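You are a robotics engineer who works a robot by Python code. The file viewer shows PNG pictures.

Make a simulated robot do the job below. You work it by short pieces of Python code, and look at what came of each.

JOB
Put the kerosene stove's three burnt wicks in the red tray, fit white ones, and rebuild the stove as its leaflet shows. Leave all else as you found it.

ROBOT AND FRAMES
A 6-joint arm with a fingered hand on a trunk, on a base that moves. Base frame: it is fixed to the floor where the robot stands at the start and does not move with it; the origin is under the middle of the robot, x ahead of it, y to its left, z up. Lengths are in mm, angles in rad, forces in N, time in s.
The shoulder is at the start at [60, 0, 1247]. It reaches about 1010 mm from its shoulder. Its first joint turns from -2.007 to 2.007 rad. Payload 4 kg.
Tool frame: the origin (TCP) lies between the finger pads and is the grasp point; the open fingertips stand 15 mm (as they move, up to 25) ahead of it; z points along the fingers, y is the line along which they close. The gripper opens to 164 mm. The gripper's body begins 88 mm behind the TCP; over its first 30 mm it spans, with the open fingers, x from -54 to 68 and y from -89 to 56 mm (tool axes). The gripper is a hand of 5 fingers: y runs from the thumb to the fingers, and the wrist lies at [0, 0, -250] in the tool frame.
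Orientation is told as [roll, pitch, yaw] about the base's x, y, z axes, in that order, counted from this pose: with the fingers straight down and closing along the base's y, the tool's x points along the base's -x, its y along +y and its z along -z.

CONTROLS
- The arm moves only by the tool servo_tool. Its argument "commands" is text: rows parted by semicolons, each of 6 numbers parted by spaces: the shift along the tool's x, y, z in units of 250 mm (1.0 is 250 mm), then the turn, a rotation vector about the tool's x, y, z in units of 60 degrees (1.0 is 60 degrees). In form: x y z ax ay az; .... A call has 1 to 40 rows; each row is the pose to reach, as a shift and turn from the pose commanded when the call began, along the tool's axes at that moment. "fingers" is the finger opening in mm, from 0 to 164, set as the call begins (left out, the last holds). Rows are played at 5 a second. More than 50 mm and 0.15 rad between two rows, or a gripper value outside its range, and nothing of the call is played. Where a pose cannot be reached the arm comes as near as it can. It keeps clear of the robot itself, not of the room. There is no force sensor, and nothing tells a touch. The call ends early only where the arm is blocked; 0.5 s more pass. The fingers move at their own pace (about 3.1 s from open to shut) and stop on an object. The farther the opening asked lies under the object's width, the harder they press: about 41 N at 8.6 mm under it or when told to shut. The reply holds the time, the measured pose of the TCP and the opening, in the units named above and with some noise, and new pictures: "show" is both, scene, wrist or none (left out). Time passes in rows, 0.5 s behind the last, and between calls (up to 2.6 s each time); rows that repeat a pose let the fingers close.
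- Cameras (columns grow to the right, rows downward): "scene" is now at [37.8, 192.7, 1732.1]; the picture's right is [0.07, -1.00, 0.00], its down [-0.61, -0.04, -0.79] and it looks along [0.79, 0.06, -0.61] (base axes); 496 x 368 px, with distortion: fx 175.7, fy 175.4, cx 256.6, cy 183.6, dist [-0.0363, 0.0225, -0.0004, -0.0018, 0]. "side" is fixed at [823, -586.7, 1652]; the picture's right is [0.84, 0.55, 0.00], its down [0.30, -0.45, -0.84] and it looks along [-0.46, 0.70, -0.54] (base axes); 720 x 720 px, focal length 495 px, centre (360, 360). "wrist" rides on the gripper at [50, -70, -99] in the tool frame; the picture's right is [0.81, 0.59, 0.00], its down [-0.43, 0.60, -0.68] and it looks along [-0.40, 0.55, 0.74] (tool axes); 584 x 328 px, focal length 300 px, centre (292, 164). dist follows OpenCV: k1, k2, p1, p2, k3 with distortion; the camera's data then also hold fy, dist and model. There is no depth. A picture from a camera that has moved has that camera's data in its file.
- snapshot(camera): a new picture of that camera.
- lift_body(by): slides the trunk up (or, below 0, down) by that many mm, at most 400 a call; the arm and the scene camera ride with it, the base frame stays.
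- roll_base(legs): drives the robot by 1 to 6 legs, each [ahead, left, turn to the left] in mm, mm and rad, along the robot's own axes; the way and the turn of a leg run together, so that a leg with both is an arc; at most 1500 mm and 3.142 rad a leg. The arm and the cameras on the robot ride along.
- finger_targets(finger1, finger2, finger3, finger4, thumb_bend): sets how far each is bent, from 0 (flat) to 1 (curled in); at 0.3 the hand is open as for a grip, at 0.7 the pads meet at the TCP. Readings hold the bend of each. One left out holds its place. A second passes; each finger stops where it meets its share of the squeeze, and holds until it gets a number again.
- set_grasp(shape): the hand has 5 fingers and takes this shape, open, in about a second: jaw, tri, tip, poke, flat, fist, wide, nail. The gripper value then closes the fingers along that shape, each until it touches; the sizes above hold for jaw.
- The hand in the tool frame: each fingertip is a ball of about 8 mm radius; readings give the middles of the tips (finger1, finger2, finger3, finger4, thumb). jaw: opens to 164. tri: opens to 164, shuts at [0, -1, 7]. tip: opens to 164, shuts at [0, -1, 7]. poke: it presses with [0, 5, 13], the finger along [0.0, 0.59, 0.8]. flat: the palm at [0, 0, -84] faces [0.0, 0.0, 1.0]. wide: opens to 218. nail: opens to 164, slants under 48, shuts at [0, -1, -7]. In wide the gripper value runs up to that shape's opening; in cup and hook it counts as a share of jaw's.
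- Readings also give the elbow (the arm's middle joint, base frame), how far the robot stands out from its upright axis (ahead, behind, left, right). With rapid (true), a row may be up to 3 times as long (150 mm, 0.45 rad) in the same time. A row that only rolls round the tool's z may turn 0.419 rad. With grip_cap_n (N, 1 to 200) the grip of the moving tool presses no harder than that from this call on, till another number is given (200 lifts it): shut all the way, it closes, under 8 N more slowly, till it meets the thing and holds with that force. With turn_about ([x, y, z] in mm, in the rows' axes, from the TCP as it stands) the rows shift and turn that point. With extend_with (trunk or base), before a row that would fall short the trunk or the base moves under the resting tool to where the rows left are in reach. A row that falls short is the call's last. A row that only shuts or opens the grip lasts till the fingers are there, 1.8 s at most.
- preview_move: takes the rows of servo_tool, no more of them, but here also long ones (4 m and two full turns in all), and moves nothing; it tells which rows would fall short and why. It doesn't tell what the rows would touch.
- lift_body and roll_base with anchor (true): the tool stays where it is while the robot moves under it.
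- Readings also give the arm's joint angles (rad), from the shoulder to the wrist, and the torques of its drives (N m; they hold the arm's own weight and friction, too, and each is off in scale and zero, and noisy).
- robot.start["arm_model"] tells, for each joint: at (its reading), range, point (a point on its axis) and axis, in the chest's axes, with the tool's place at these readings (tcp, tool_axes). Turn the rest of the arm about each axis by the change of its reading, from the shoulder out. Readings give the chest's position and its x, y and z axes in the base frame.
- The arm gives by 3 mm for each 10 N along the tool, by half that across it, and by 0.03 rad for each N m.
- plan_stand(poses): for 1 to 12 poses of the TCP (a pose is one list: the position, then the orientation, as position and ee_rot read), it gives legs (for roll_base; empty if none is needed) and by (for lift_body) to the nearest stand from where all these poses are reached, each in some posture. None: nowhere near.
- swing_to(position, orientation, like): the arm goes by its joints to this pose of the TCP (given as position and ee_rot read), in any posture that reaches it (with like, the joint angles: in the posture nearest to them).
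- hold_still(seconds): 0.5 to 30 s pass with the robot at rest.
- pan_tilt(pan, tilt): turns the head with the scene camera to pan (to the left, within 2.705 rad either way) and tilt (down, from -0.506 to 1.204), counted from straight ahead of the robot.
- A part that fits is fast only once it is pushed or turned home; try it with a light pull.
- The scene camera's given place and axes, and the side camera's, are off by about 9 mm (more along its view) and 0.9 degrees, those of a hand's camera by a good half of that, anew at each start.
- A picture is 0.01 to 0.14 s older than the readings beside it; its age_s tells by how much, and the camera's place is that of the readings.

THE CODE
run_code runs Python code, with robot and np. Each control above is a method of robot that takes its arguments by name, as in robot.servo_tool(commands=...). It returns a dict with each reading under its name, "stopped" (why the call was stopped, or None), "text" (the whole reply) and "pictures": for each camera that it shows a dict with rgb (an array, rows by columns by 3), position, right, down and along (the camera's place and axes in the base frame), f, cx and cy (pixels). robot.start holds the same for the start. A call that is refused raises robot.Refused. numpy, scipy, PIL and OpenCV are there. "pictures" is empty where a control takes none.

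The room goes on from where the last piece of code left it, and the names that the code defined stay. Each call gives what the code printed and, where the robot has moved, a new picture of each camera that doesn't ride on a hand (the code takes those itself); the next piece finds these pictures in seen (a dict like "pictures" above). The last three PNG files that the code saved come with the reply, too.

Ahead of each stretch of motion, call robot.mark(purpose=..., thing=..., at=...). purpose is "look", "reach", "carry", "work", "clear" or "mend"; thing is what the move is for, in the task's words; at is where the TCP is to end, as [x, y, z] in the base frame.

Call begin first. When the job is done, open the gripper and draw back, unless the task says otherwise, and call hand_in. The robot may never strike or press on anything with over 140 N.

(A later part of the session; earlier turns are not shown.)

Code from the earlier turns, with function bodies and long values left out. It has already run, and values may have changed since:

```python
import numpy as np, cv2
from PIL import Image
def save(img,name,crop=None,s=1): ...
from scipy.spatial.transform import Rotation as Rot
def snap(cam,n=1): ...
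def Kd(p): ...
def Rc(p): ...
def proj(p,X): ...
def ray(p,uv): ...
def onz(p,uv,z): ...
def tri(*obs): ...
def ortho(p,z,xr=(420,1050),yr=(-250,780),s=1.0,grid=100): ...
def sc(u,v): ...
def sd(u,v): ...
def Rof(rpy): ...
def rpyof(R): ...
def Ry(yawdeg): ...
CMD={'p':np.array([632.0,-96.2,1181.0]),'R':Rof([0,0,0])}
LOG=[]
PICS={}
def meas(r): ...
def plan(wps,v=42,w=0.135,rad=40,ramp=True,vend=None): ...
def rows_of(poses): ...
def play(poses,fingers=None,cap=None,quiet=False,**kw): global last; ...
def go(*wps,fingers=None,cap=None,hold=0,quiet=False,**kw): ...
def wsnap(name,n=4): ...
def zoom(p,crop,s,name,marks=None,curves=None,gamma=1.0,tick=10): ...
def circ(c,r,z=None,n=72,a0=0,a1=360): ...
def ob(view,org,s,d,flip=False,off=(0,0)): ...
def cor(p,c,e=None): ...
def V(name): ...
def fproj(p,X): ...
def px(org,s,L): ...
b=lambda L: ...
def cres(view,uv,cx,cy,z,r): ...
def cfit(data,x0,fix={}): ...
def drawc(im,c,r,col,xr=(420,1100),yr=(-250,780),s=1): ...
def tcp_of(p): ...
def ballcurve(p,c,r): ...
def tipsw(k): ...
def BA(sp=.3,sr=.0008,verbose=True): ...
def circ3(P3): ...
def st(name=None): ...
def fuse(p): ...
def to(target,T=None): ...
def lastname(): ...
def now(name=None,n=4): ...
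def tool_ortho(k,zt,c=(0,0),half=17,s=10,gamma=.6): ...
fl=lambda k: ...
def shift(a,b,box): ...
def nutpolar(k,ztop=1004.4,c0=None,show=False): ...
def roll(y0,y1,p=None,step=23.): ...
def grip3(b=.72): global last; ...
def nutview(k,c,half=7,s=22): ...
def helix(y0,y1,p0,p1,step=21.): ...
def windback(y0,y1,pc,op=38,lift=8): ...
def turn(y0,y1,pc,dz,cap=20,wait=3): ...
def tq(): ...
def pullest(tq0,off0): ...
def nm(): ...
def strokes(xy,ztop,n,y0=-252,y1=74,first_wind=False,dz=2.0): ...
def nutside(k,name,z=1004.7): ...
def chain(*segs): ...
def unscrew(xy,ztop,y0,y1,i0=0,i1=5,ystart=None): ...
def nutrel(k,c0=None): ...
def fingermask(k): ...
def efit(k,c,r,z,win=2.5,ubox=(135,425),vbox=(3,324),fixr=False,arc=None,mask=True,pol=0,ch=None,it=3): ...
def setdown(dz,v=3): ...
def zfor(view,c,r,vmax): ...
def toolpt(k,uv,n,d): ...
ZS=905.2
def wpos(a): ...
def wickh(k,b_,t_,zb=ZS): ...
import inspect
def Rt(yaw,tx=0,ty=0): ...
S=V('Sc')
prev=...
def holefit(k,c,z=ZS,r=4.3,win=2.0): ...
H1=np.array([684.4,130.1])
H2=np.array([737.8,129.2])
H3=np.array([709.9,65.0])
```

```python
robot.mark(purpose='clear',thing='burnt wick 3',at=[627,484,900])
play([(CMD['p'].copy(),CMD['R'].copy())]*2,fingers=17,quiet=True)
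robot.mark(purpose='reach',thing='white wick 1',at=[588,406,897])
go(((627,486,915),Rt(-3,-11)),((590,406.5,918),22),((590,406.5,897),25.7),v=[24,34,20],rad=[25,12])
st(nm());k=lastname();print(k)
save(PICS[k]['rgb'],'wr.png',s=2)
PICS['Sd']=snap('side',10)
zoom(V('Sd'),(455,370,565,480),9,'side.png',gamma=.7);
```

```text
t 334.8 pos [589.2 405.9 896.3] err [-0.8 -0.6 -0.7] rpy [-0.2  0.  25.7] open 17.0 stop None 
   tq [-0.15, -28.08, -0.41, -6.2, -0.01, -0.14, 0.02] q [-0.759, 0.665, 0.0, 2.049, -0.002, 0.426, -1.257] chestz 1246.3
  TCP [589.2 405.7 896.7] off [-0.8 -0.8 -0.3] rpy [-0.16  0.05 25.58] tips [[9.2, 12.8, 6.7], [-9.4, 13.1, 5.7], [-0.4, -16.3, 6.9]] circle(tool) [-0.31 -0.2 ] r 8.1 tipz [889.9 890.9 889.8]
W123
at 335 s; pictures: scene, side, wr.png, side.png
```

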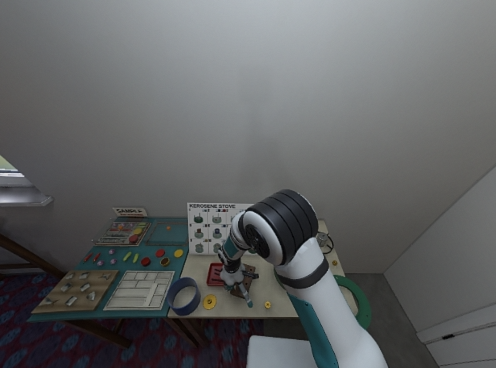

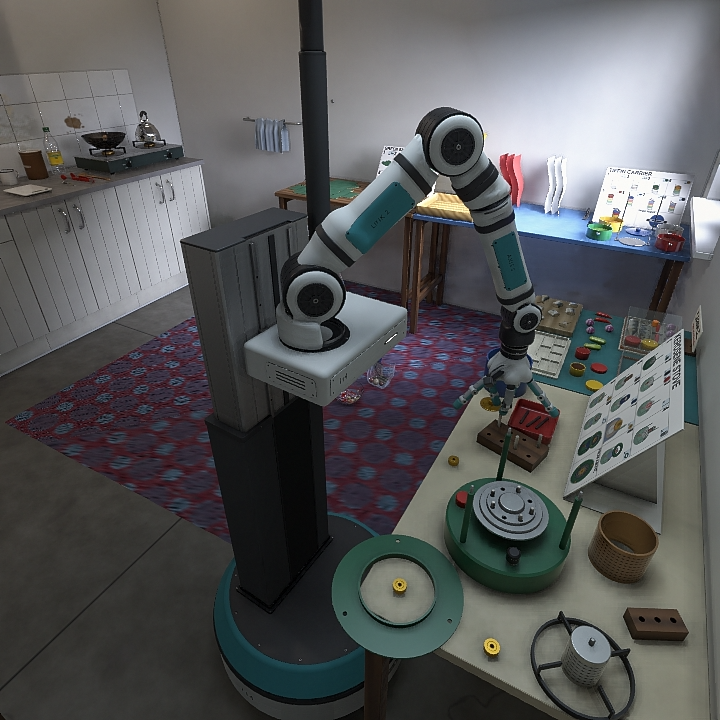

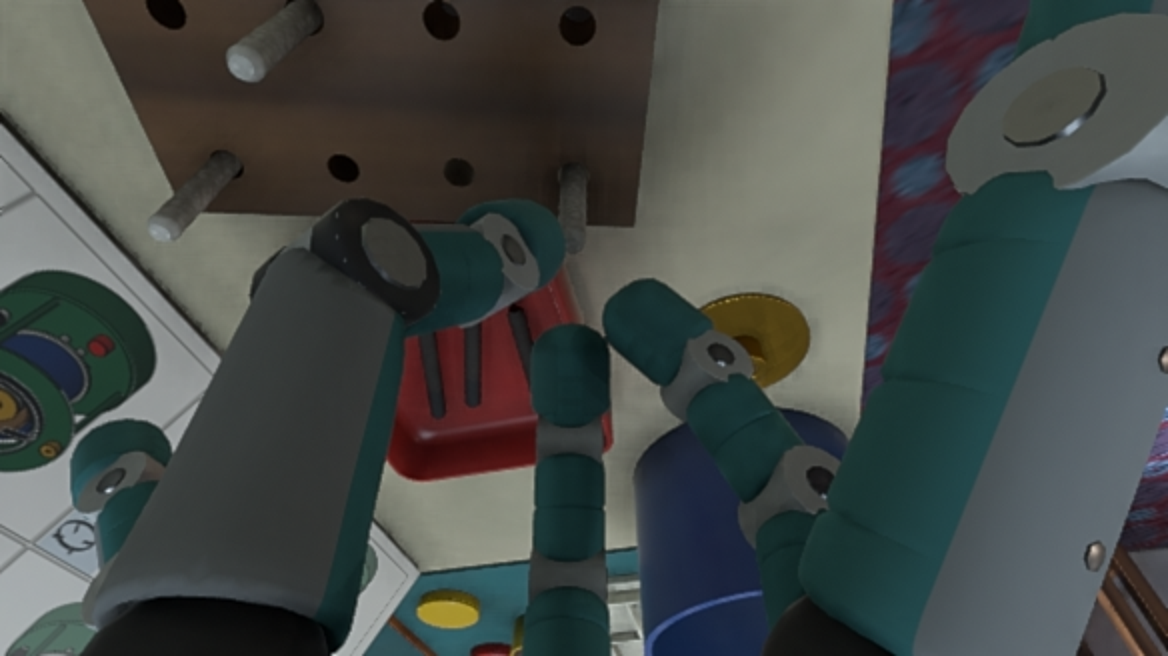

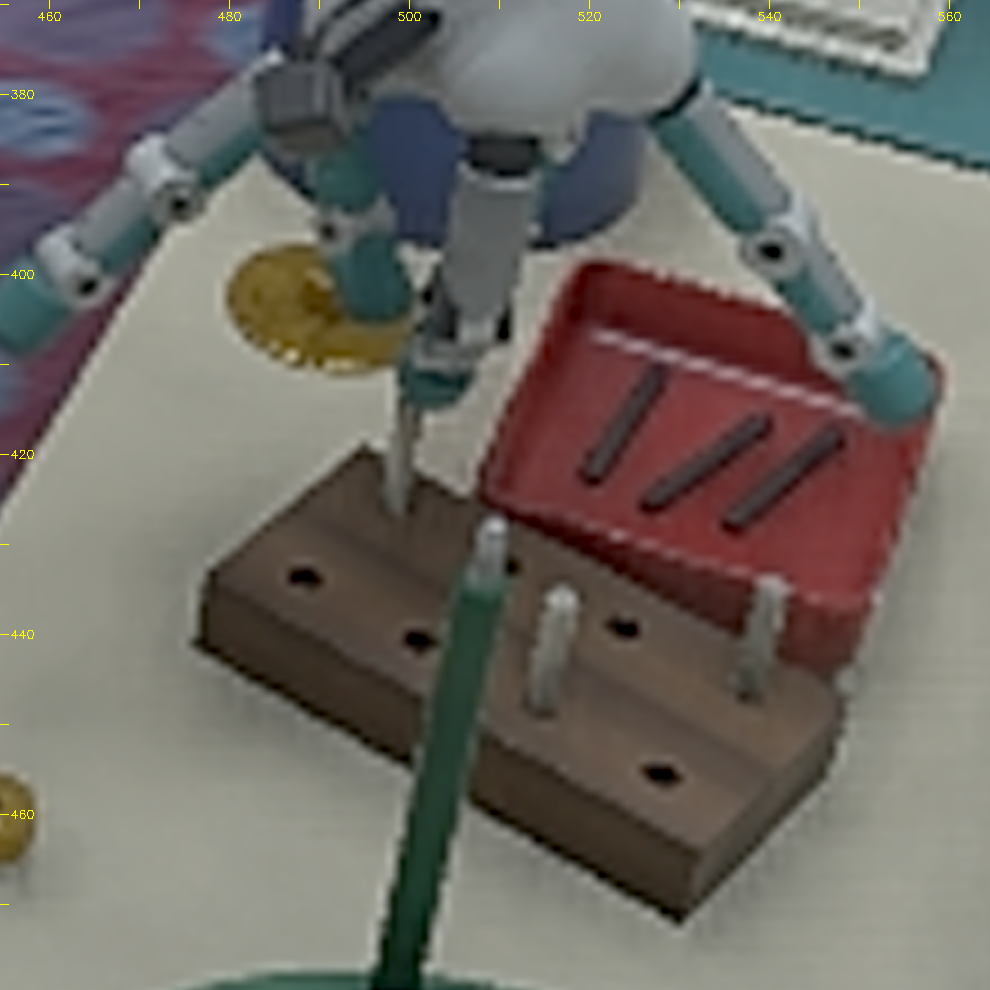

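```python
k='W123'
zoom(V(k),(60,0,330,135),4.5,'wr.png',gamma=.7);
print('A top',tri((V('W122'),(46.5,94.0)),(V('W117'),(56.5,68.5)),(V(k),(80.5,113.5))))
for n,uv in (('B',(122,33)),('C',(286,120.5))): print(n,onz(V(k),uv,862.7).round(1))
for uv in [(286.3,88),(229,85.5),(171.5,84),(288.5,12.5),(220.5,9.7),(113,82)]: print(uv,onz(V(k),uv,824).round(1))
print(tri((V(k),(171.5,84)),(V('W122'),(140.3,41.3)),(V('W117'),(155,16.2))))
```

```text
A top (array([694.471, 381.669, 861.753]), [array([-0.5, -0.3]), array([0.7, 0.1]), array([-0.2,  0.1])])
B [649.6 347.6 862.7]
C [588.6 404.  862.7]
(286.3, 88) [589.4 405.6 824. ]
(229, 85.5) [624.4 397.7 824. ]
(171.5, 84) [659.5 390.5 824. ]
(288.5, 12.5) [580.  362.5 824. ]
(220.5, 9.7) [615.1 354.9 824. ]
(113, 82) [694.8 382.9 824. ]
(array([659.156, 390.339, 823.975]), [array([ 0.4, -0.3]), array([-1.2,  0.4]), array([0.9, 0.1])])
at 335 s; pictures: wr.png
```

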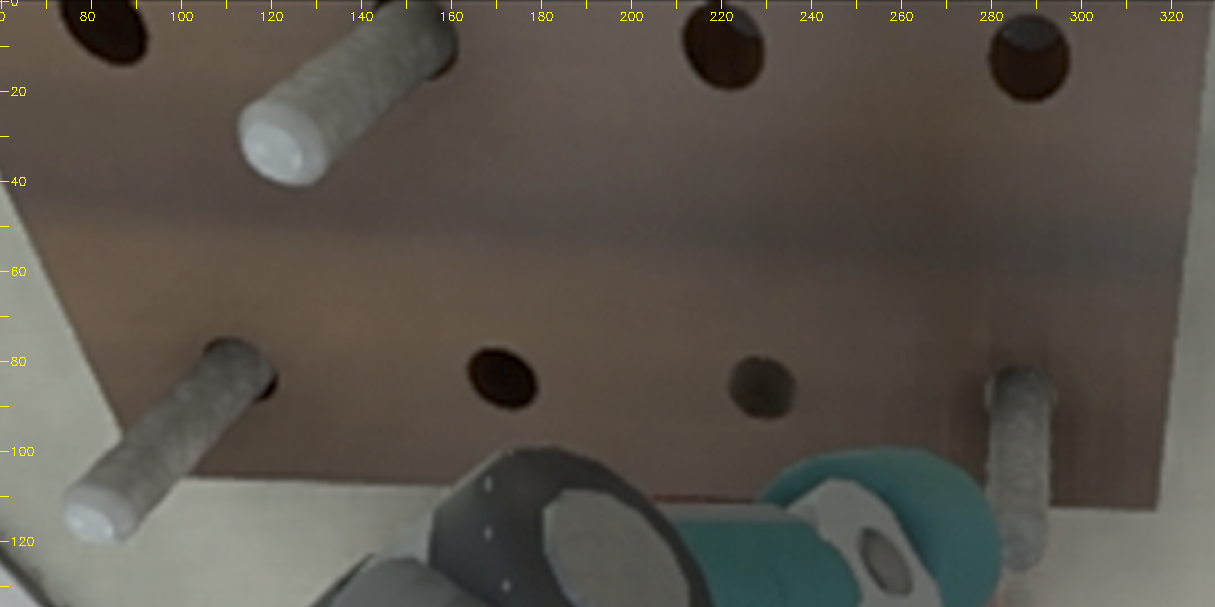

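```python
robot.mark(purpose='reach',thing='white wick 1',at=[589,405,865])
go(to((589.1,404.8,865.2)),v=14,quiet=True)
st(nm())
play([(CMD['p'].copy(),CMD['R'].copy())]*4,fingers=0,cap=12)
st(nm());k0=lastname()
robot.mark(purpose='carry',thing='white wick 1',at=[738,129,975])
p=CMD['p'].copy()
go(p+[0,0,45],v=16,quiet=True)
st(nm());k=lastname();print(k)
a=zoom(V(k0),(230,60,350,180),6,None,gamma=.7);b=zoom(V(k),(230,60,350,180),6,None,gamma=.7)
Image.fromarray(np.hstack([a,b])).save('wr.png')
PICS['Se']=snap('side',10)
zoom(V('Se'),(470,370,540,440),10,'side.png',gamma=.7);
```

```text
TCP [588.3 406.1 865. ] off [-1.6  0.5 -0.5] rpy [-0.07  0.15 25.59] tips [[9.2, 12.8, 6.7], [-9.4, 13.1, 5.7], [-0.4, -16.3, 6.9]] circle(tool) [-0.31 -0.2 ] r 8.1 tipz [858.3 859.3 858.2]
t 338.0 pos [588.2 405.9 864.9] err [-1.732  0.279 -0.633] rpy [-0.1  0.2 25.6] open 5.9 stop None 
   tq [0.15, -28.46, -0.5, -5.65, 0.07, -0.11, 0.04] q [-0.759, 0.745, 0.0, 2.026, -0.002, 0.368, -1.255] chestz 1246.3
  TCP [588.1 405.9 864.7] off [-1.9  0.3 -0.8] rpy [-0.07  0.13 25.58] tips [[5.7, 6.5, 5.8], [-7.2, 9.7, 6.8], [-0.1, -8.9, 5.5]] circle(tool) [-2.56  0.82] r 2.02 tipz [859.  857.9 859.3]
  TCP [587.5 404.9 909.6] off [-2.4 -0.7 -0.9] rpy [-0.06  0.1  25.56] tips [[5.7, 6.5, 5.8], [-7.2, 9.7, 6.8], [-0.1, -8.9, 5.5]] circle(tool) [-2.56  0.82] r 2.02 tipz [903.8 902.8 904.1]
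W126
at 340 s; pictures: scene, side, wr.png, side.png
```

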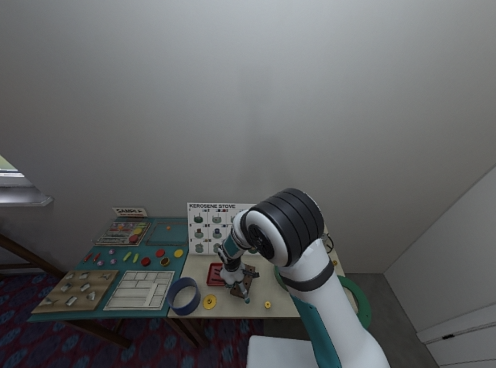

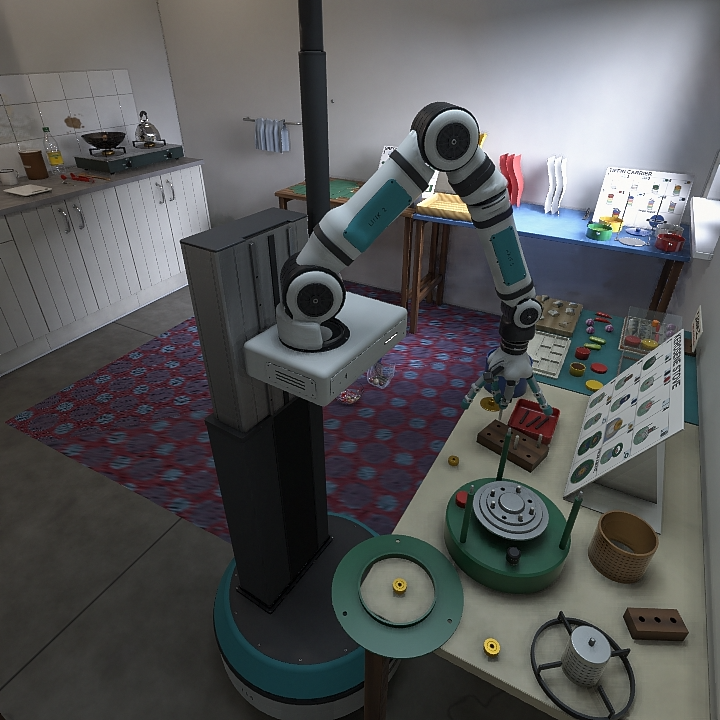

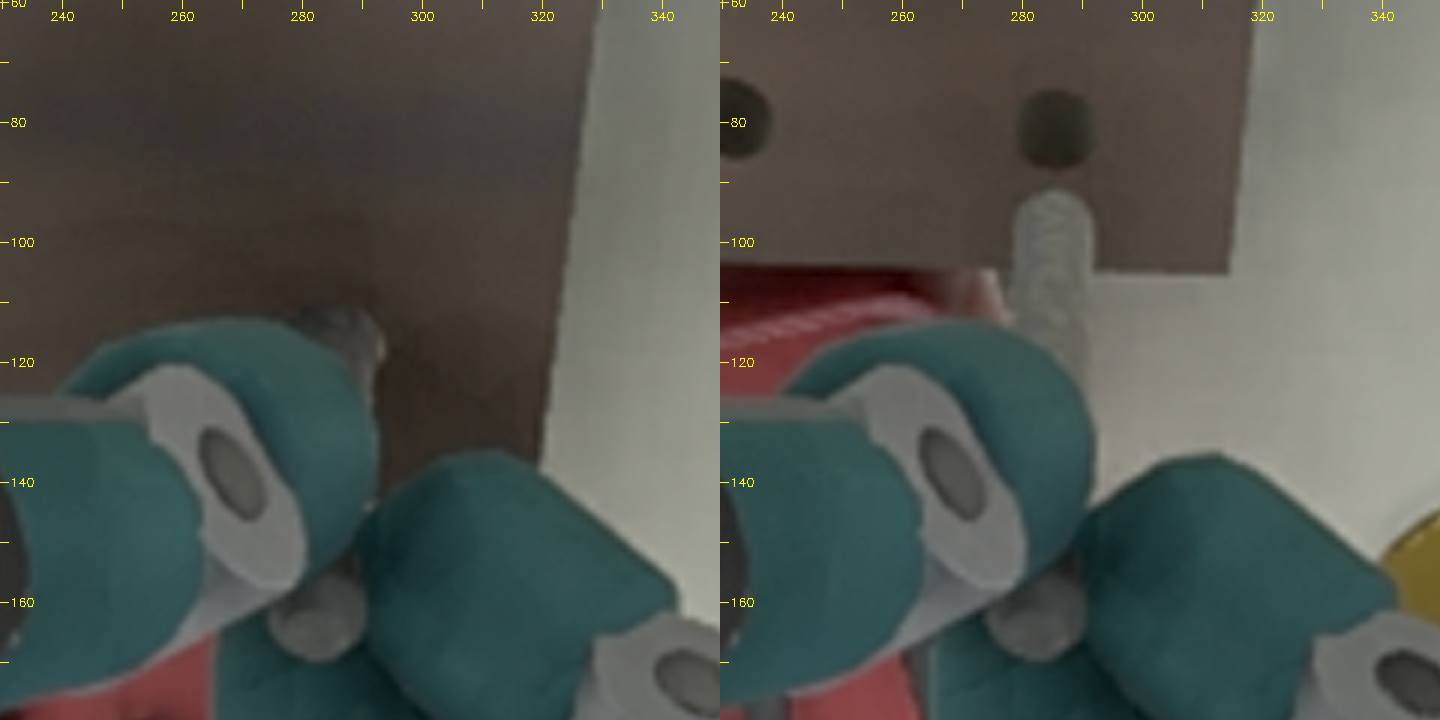

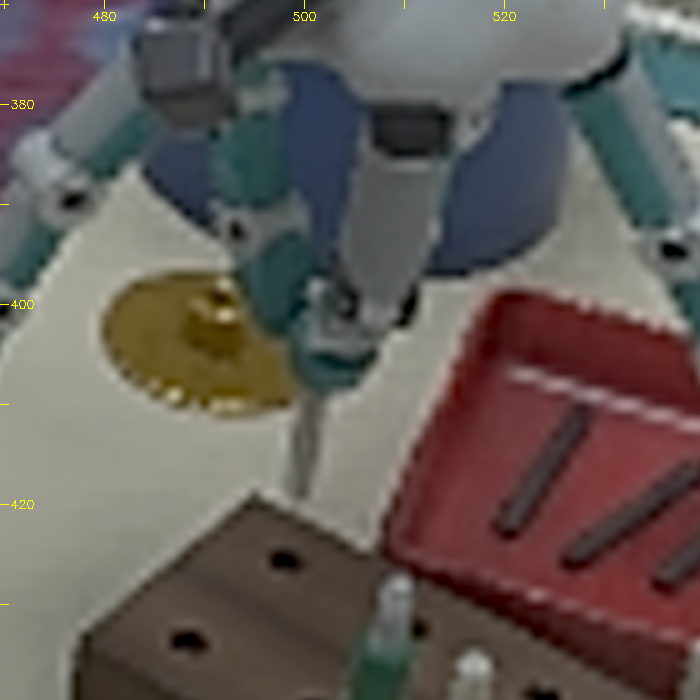

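```python
k='W126'
print('top',toolpt(k,(282.5,162),(0,0,1),3.5),'bot',toolpt(k,(285.3,96.8),(0,0,1),61.5))
X,res=tri((V(k),(285.3,96.8)),(V('Se'),(499.6,418.0)));print(X,res,PICS[k]['Rm'].T@(X-PICS[k]['T']))
b=Ry(25.7)@toolpt(k,(285.3,96.8),(0,0,1),61.5)
c2=H2-b[:2]+[1.0,0];print(c2)
robot.mark(purpose='carry',thing='white wick 1 to its hole',at=[738,129,973])
go((620,385,985),(735,250,1040),(*c2,1040),(*c2,973),v=[40,46,42,24],rad=[40,50,22])
st(nm());k=lastname();print(k)
zoom(V(k),(240,40,400,180),7,'wr.png',gamma=.7);
PICS['Se']=snap('side',10)
zoom(V('Se'),(490,450,570,530),10,'side.png',gamma=.7);
```

```text
top [-0.854 -0.153  3.5  ] bot [-0.488 -0.381 61.5  ]
[588.149 404.179 849.437] [array([-0.4,  0.4]), array([-0.1,  0. ])] [-0.375 -0.882 60.195]
[738.195 129.332]
Traceback (most recent call last):
  File "code100", line 7, in <module>
    go((620,385,985),(735,250,1040),(*c2,1040),(*c2,973),v=[40,46,42,24],rad=[40,50,22])
    ~~^^^^^^^^^^^^^^^^^^^^^^^^^^^^^^^^^^^^^^^^^^^^^^^^^^^^^^^^^^^^^^^^^^^^^^^^^^^^^^^^^^
  File "code6", line 62, in go
    ps=plan(wps,**kw);ps+= [ps[-1]]*hold
  File "code6", line 9, in plan
    if isinstance(a,tuple): p,R=a
                            ^^^
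ValueError: too many values to unpack (expected 2)
at 340 s; pictures: none, as the robot has not moved
```

```python
go([620,385,985],[735,250,1040],[*c2,1040],[*c2,973],v=[40,46,42,24],rad=[40,50,22])
st(nm());k=lastname();print(k)
zoom(V(k),(240,40,400,180),7,'wr.png',gamma=.7);
PICS['Se']=snap('side',10)
zoom(V('Se'),(490,450,570,530),10,'side.png',gamma=.7);
```

```text
t 342.5 pos [737.  128.5 973.1] err [-1.195 -0.832  0.1  ] rpy [-0.1  0.2 25.6] open 5.0 stop None 
   tq [0.56, -27.19, -0.46, -8.39, -0.04, -0.23, 0.03] q [-0.073, 0.527, 0.0, 2.0, -0.003, 0.614, -1.941] chestz 1247.6
  TCP [737.  128.7 973.3] off [-1.2 -0.6  0.3] rpy [-0.07  0.11 25.58] tips [[4.7, 6.9, 6.5], [-7.1, 8.3, 6.7], [-0.1, -8.9, 5.5]] circle(tool) [-2.06  0.33] r 1.43 tipz [966.8 966.5 967.8]
W127
at 343 s; pictures: scene, side, wr.png, side.png
```

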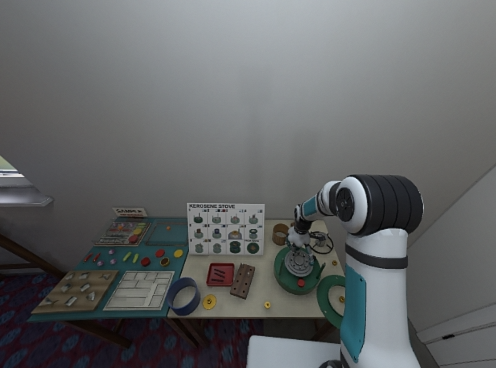

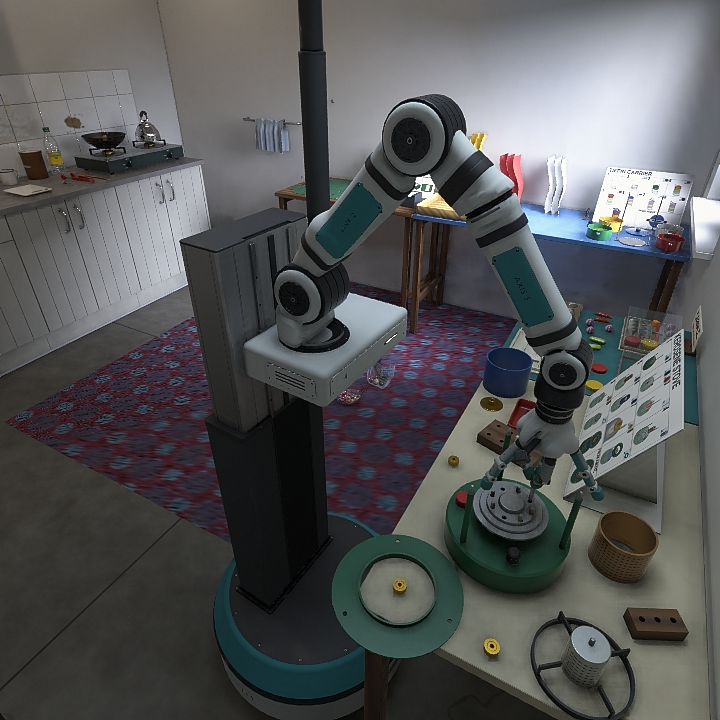

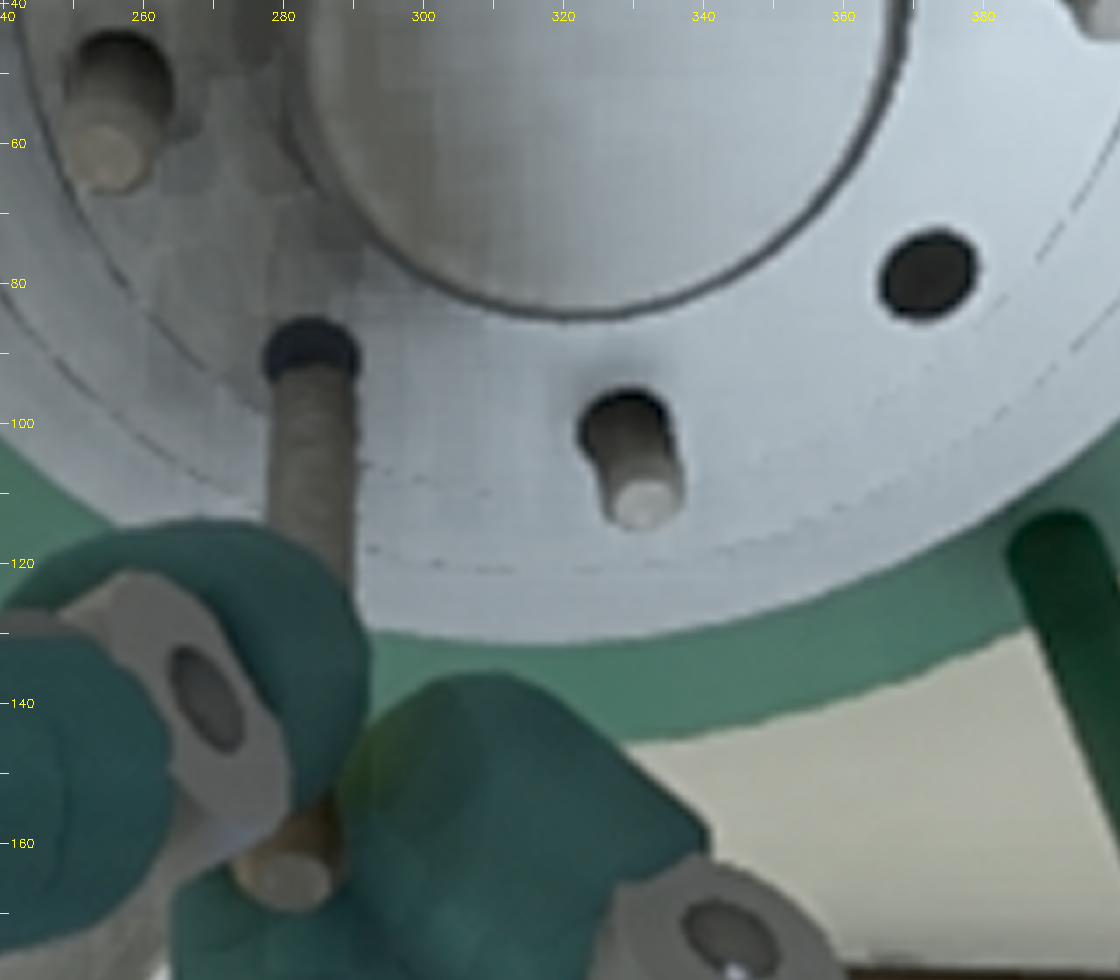

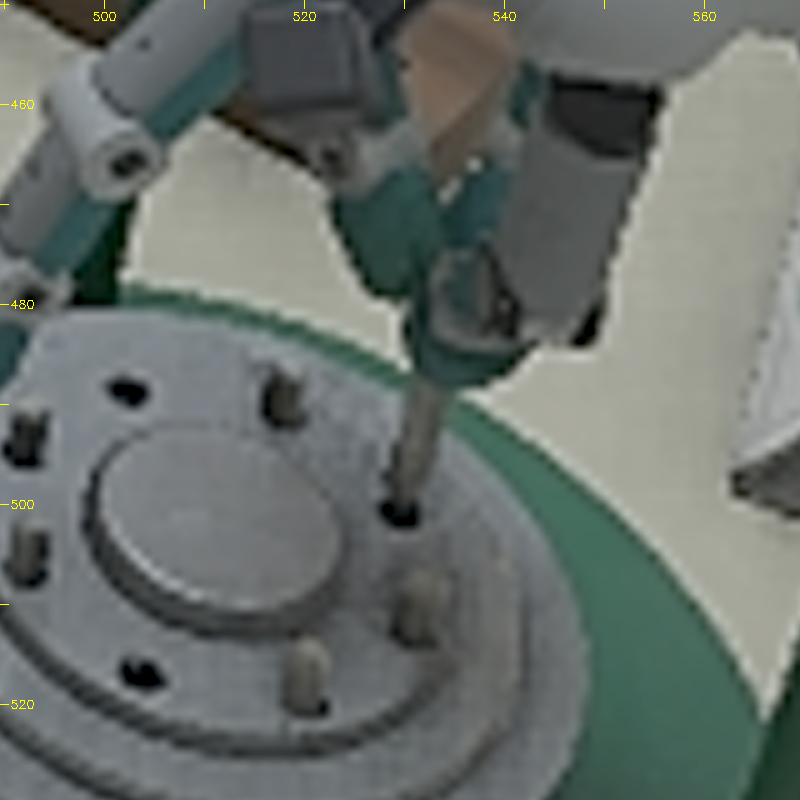

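```python
k='W127'
T=PICS[k]['T']
tip=onz(V(k),(284.2,97.3),T[2]-61.2);hole=onz(V(k),(284.0,91.0),ZS);top=onz(V(k),(280.7,162.5),T[2]-3.5)
print(tip,hole,top,holefit(k,H1))
d=hole[:2]-tip[:2];print(d)
robot.mark(purpose='work',thing='white wick 1 into its hole',at=[738,129,955])
p=CMD['p']+np.r_[d,0]
play([(p+[0,0,z],CMD['R']) for z in (-2,-5,-8,-12,-16)])
st(nm());k=lastname();print(k)
zoom(V(k),(240,40,400,180),7,'wr.png',gamma=.7);
```

```text
[738.23  128.543 912.061] [738.412 128.065 905.2  ] [738.729 129.131 969.761] (array([684.96, 129.45, 905.2 ]), np.float64(4.29), 0.06, 180)
[ 0.182 -0.478]
t 344.0 pos [736.7 127.9 956.2] err [-1.677 -0.954 -0.8  ] rpy [-0.1  0.2 25.6] open 4.4 stop None 
   tq [0.1, -27.32, -0.23, -7.92, 0.01, -0.24, 0.03] q [-0.072, 0.564, 0.0, 1.995, -0.003, 0.583, -1.941] chestz 1247.6
  TCP [736.9 128.1 956.5] off [-1.4 -0.8 -0.5] rpy [-0.12  0.09 25.54] tips [[4.7, 6.9, 6.5], [-7.2, 8.7, 5.4], [-0.1, -7.9, 6.0]] circle(tool) [-2.28  0.99] r 1.15 tipz [950.  951.  950.5]
W128
at 344 s; pictures: scene, side, wr.png
```

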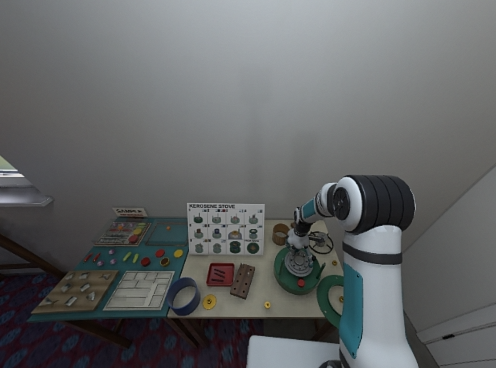

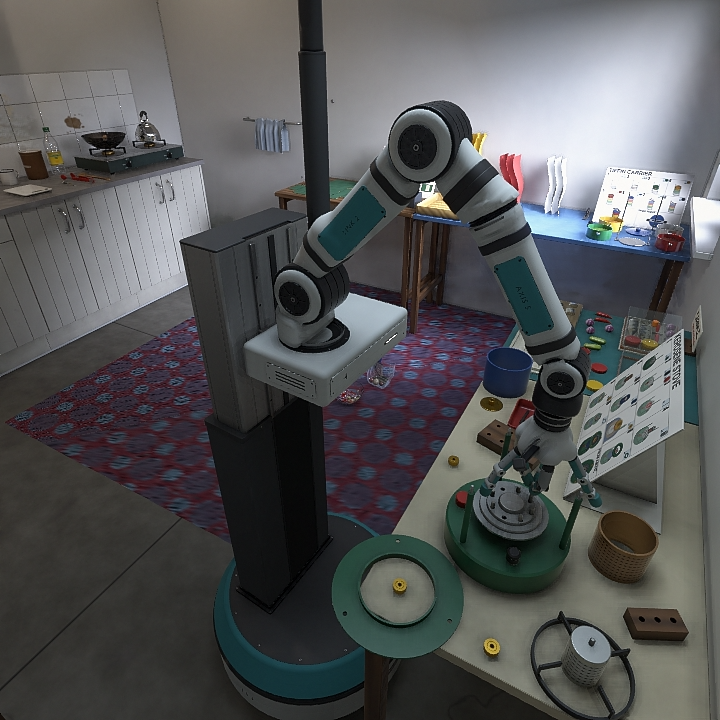

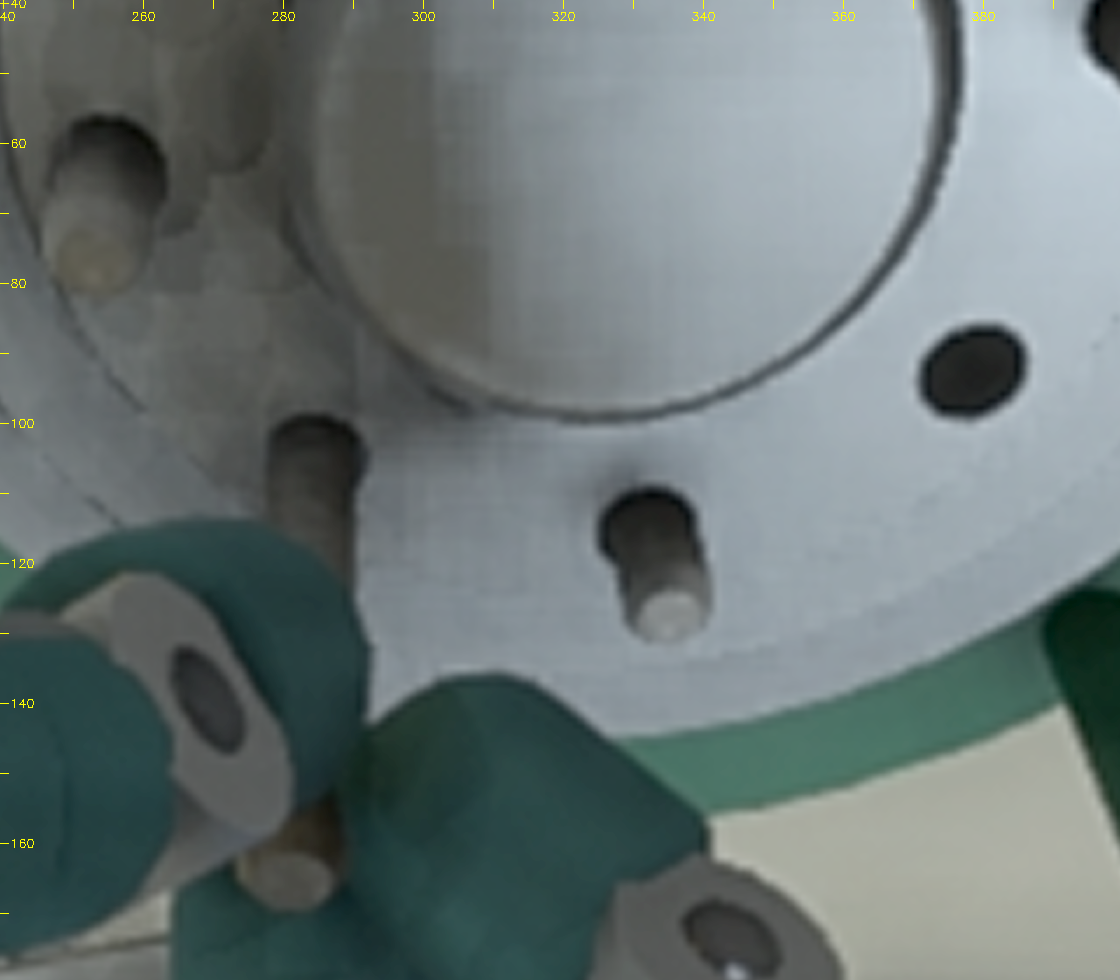

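```python
robot.mark(purpose='work',thing='white wick 1 into its hole',at=[737,128,920])
t_=to((736.7,127.7,919.8))
go(t_,v=9)
st(nm());k=lastname();print(k)
zoom(V(k),(220,60,400,200),6,'wr.png',gamma=.7);
```

```text
t 345.7 pos [735.3 128.3 923. ] err [-2.831 -0.184  2.664] rpy [ 0.   0.2 25.6] open 5.2 stop None 
   tq [0.81, -23.17, -0.58, -6.86, 0.06, -0.47, 0.01] q [-0.072, 0.642, 0.0, 1.983, 0.0, 0.517, -1.944] chestz 1246.9
  TCP [735.1 128.6 923. ] off [-3.   0.1  2.7] rpy [ 0.02  0.15 25.51] tips [[4.7, 6.9, 6.5], [-7.7, 8.1, 6.5], [0.2, -9.2, 6.0]] circle(tool) [-2.21  0.15] r 1.66 tipz [916.5 916.5 917. ]
W129
at 346 s; pictures: scene, side, wr.png
```

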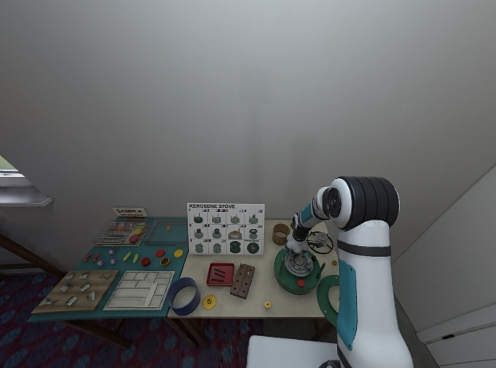

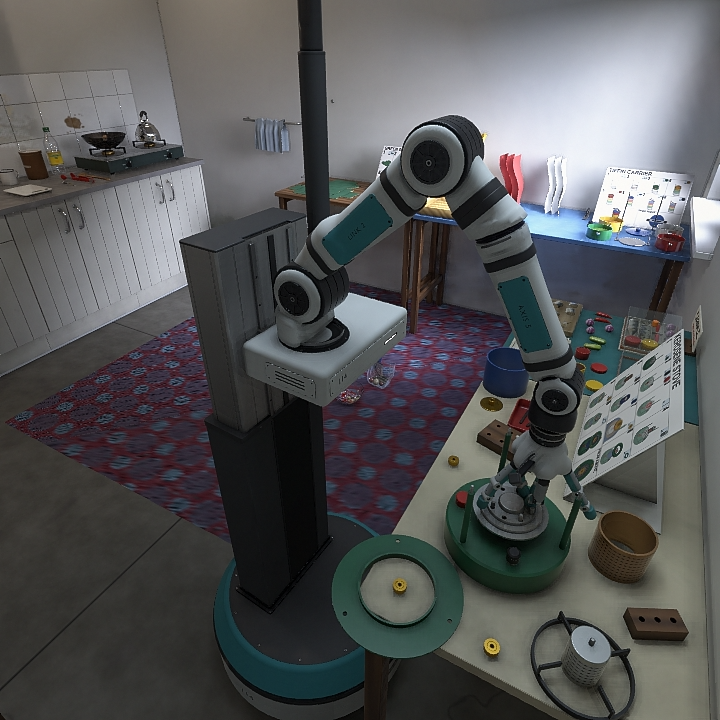

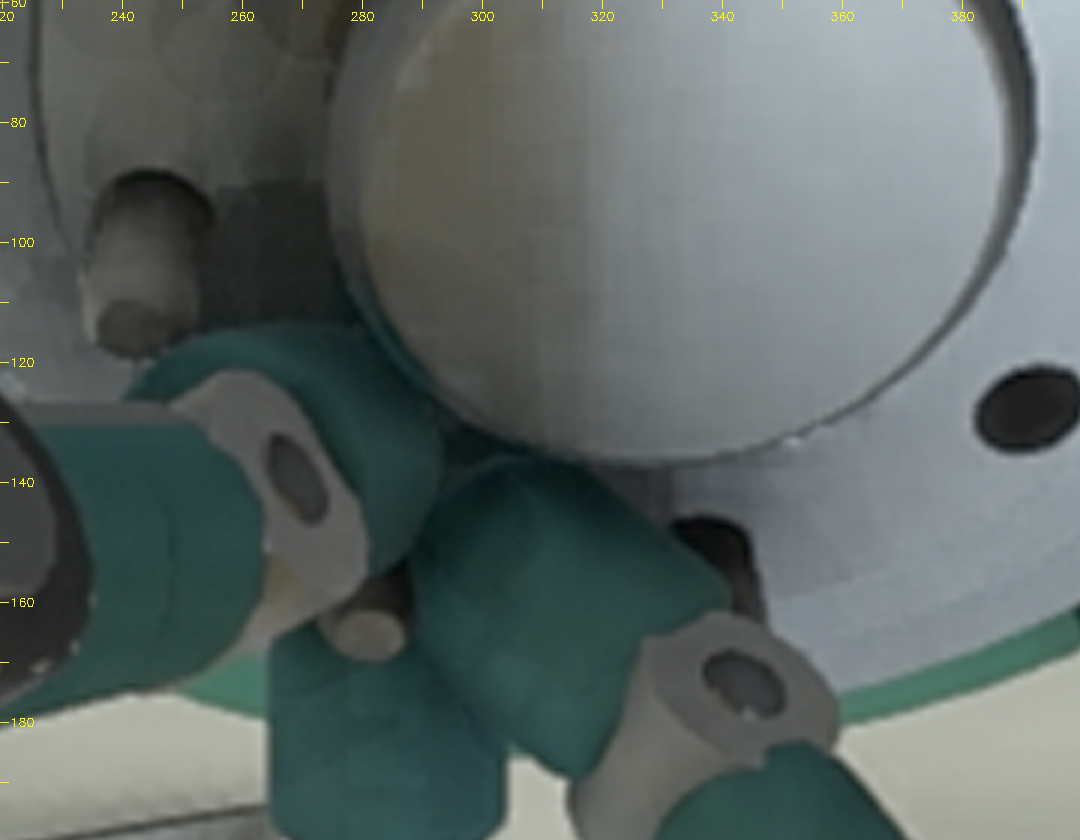

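```python
robot.mark(purpose='clear',thing='white wick 1',at=[737,128,960])
p=CMD['p'].copy()
play([(p+[0,0,z],CMD['R']) for z in (2,3,4,10,24,38)],fingers=13)
st(nm());k=lastname();print(k)
zoom(V(k),(220,0,440,150),5.5,'wr.png',gamma=.7);
PICS['Se']=snap('side',10)
zoom(V('Se'),(480,460,560,540),10,'side.png',gamma=.7);
```

```text
t 347.4 pos [737.1 129.1 958.4] err [-1.031  0.616  0.064] rpy [-0.1  0.2 25.6] open 13.5 stop None 
   tq [0.31, -26.19, -0.71, -8.7, 0.12, -0.07, -0.01] q [-0.073, 0.56, 0.0, 1.997, -0.003, 0.585, -1.941] chestz 1246.4
  TCP [737.5 128.7 958.6] off [-0.6  0.2  0.2] rpy [-0.1   0.12 25.56] tips [[8.8, 11.5, 7.5], [-7.4, 11.3, 6.8], [-0.7, -14.6, 6.4]] circle(tool) [ 0.85 -0.38] r 6.3 tipz [951.1 951.7 952.2]
W130
at 347 s; pictures: scene, side, wr.png, side.png
```

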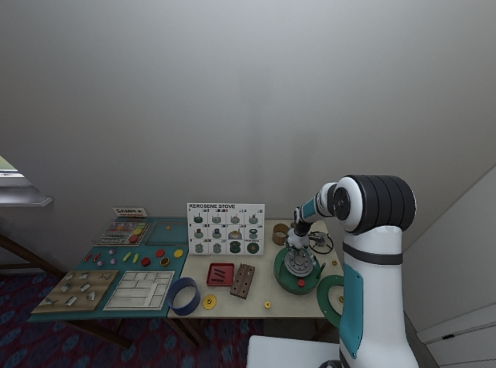

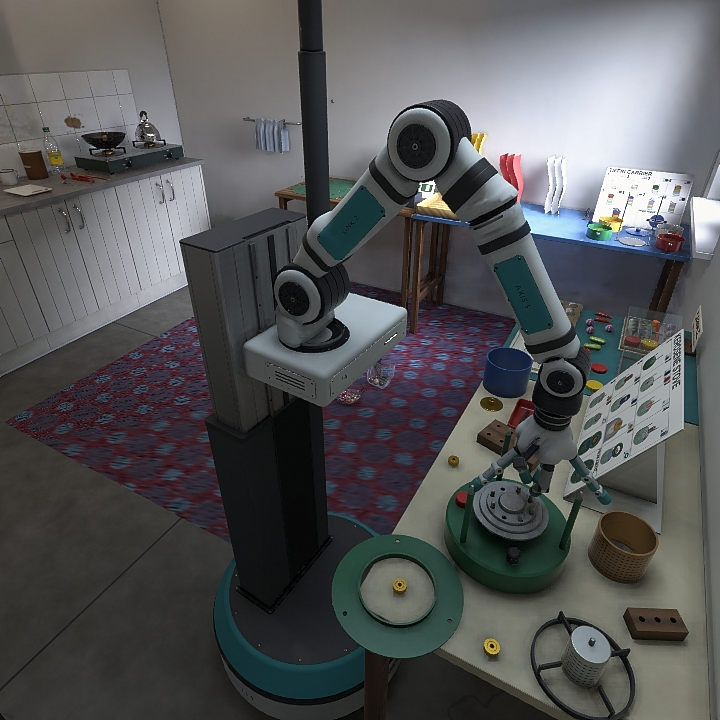

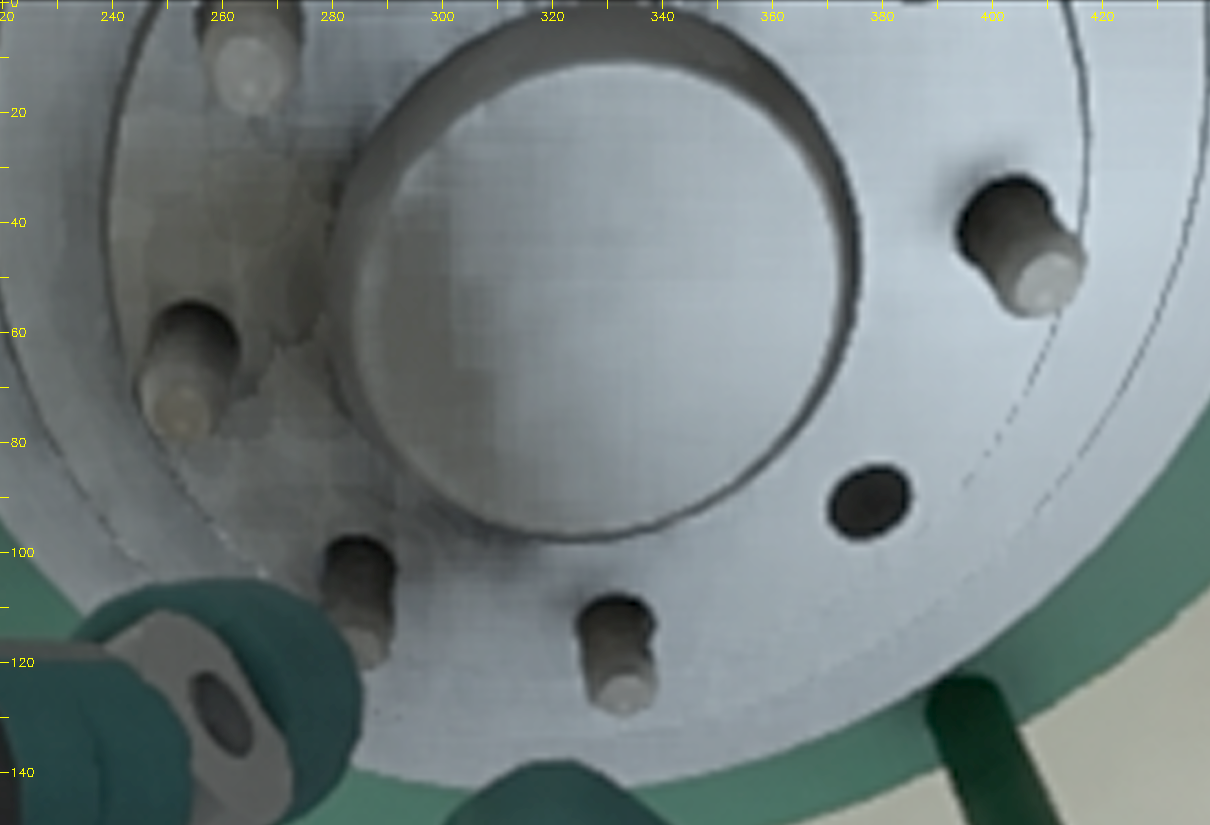

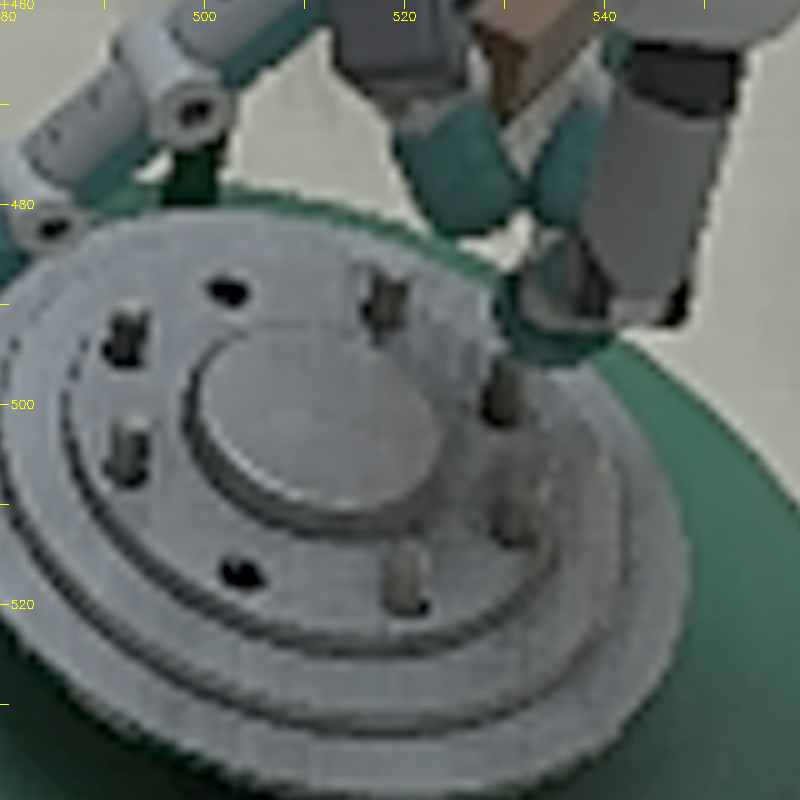

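```python
k='W130'
print('new',wickh(k,(284.8,103.5),(284.5,117.6)))
print('89',wickh(k,(331.5,114),(333,125.3)))
print('0',wickh(k,(254.2,62.5),(252.5,74.3)))
print('179',wickh(k,(402.5,40),(410.3,51)))
a=zoom(V(k),(265,90,350,140),12,None,gamma=.55);Image.fromarray(a).save('wr.png')
```

```text
new (array([738.13, 128.12, 905.2 ]), np.float64(919.8), array([738.  , 128.17, 919.8 ]))
89 (array([712.08, 140.  , 905.2 ]), np.float64(916.9), array([712.33, 139.92, 916.9 ]))
0 (array([749.25, 101.14, 905.2 ]), np.float64(918.9), array([748.79, 101.23, 918.9 ]))
179 (array([673.42, 102.82, 905.2 ]), np.float64(919.1), array([673.56, 102.79, 919.1 ]))
at 347 s; pictures: wr.png
```

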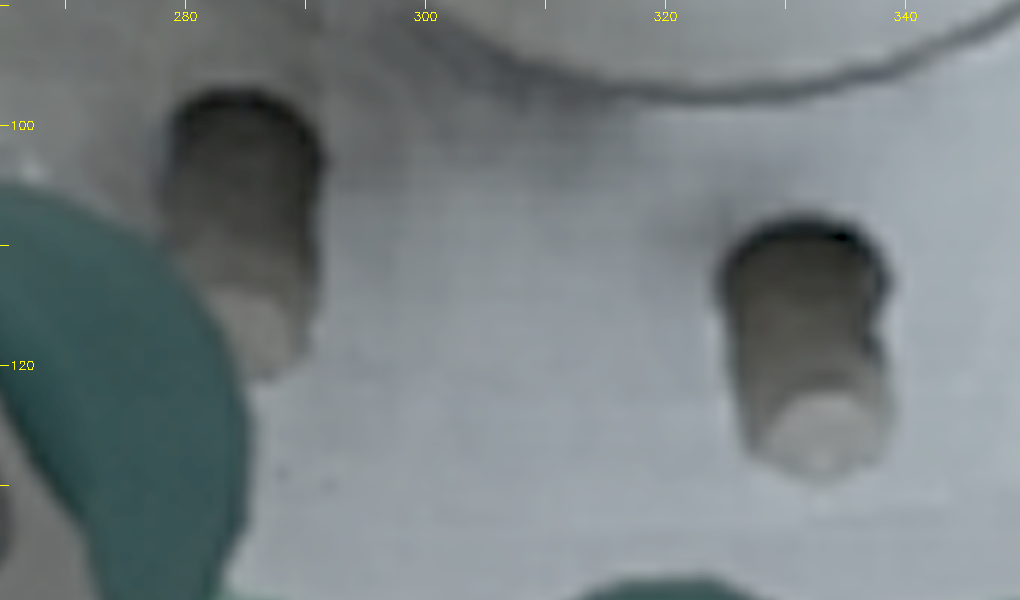

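```python
robot.mark(purpose='reach',thing='white wick 2',at=[694,382,897])
cA=np.array([695.8,382.2])
go([738,129,1042],((730,260,1042),-5),((*cA,950),-36.5),((*cA,896),-36.5),v=[36,44,46,28],rad=[22,50,30],fingers=17)
st(nm());k=lastname();print(k)
save(PICS[k]['rgb'],'wr.png',s=2)
zoom(V(k),(240,60,340,150),10,'wr2.png',gamma=.7);
```

```text
t 350.7 pos [694.  382.9 897. ] err [-1.8  0.7  1. ] rpy [ -0.1   0.  -36.5] open 17.2 stop None 
   tq [0.5, -30.28, -0.58, -7.37, 0.18, -0.18, 0.01] q [-0.586, 0.775, 0.0, 1.817, 0.0, 0.55, -0.347] chestz 1247.1
  TCP [694.1 382.6 897.1] off [-1.7  0.4  1.1] rpy [ -0.1   -0.05 -36.51] tips [[10.1, 13.5, 6.4], [-9.8, 13.2, 7.4], [0.2, -16.0, 6.5]] circle(tool) [0.35 0.36] r 8.36 tipz [890.7 889.7 890.7]
W131
at 351 s; pictures: scene, side, wr.png, wr2.png
```

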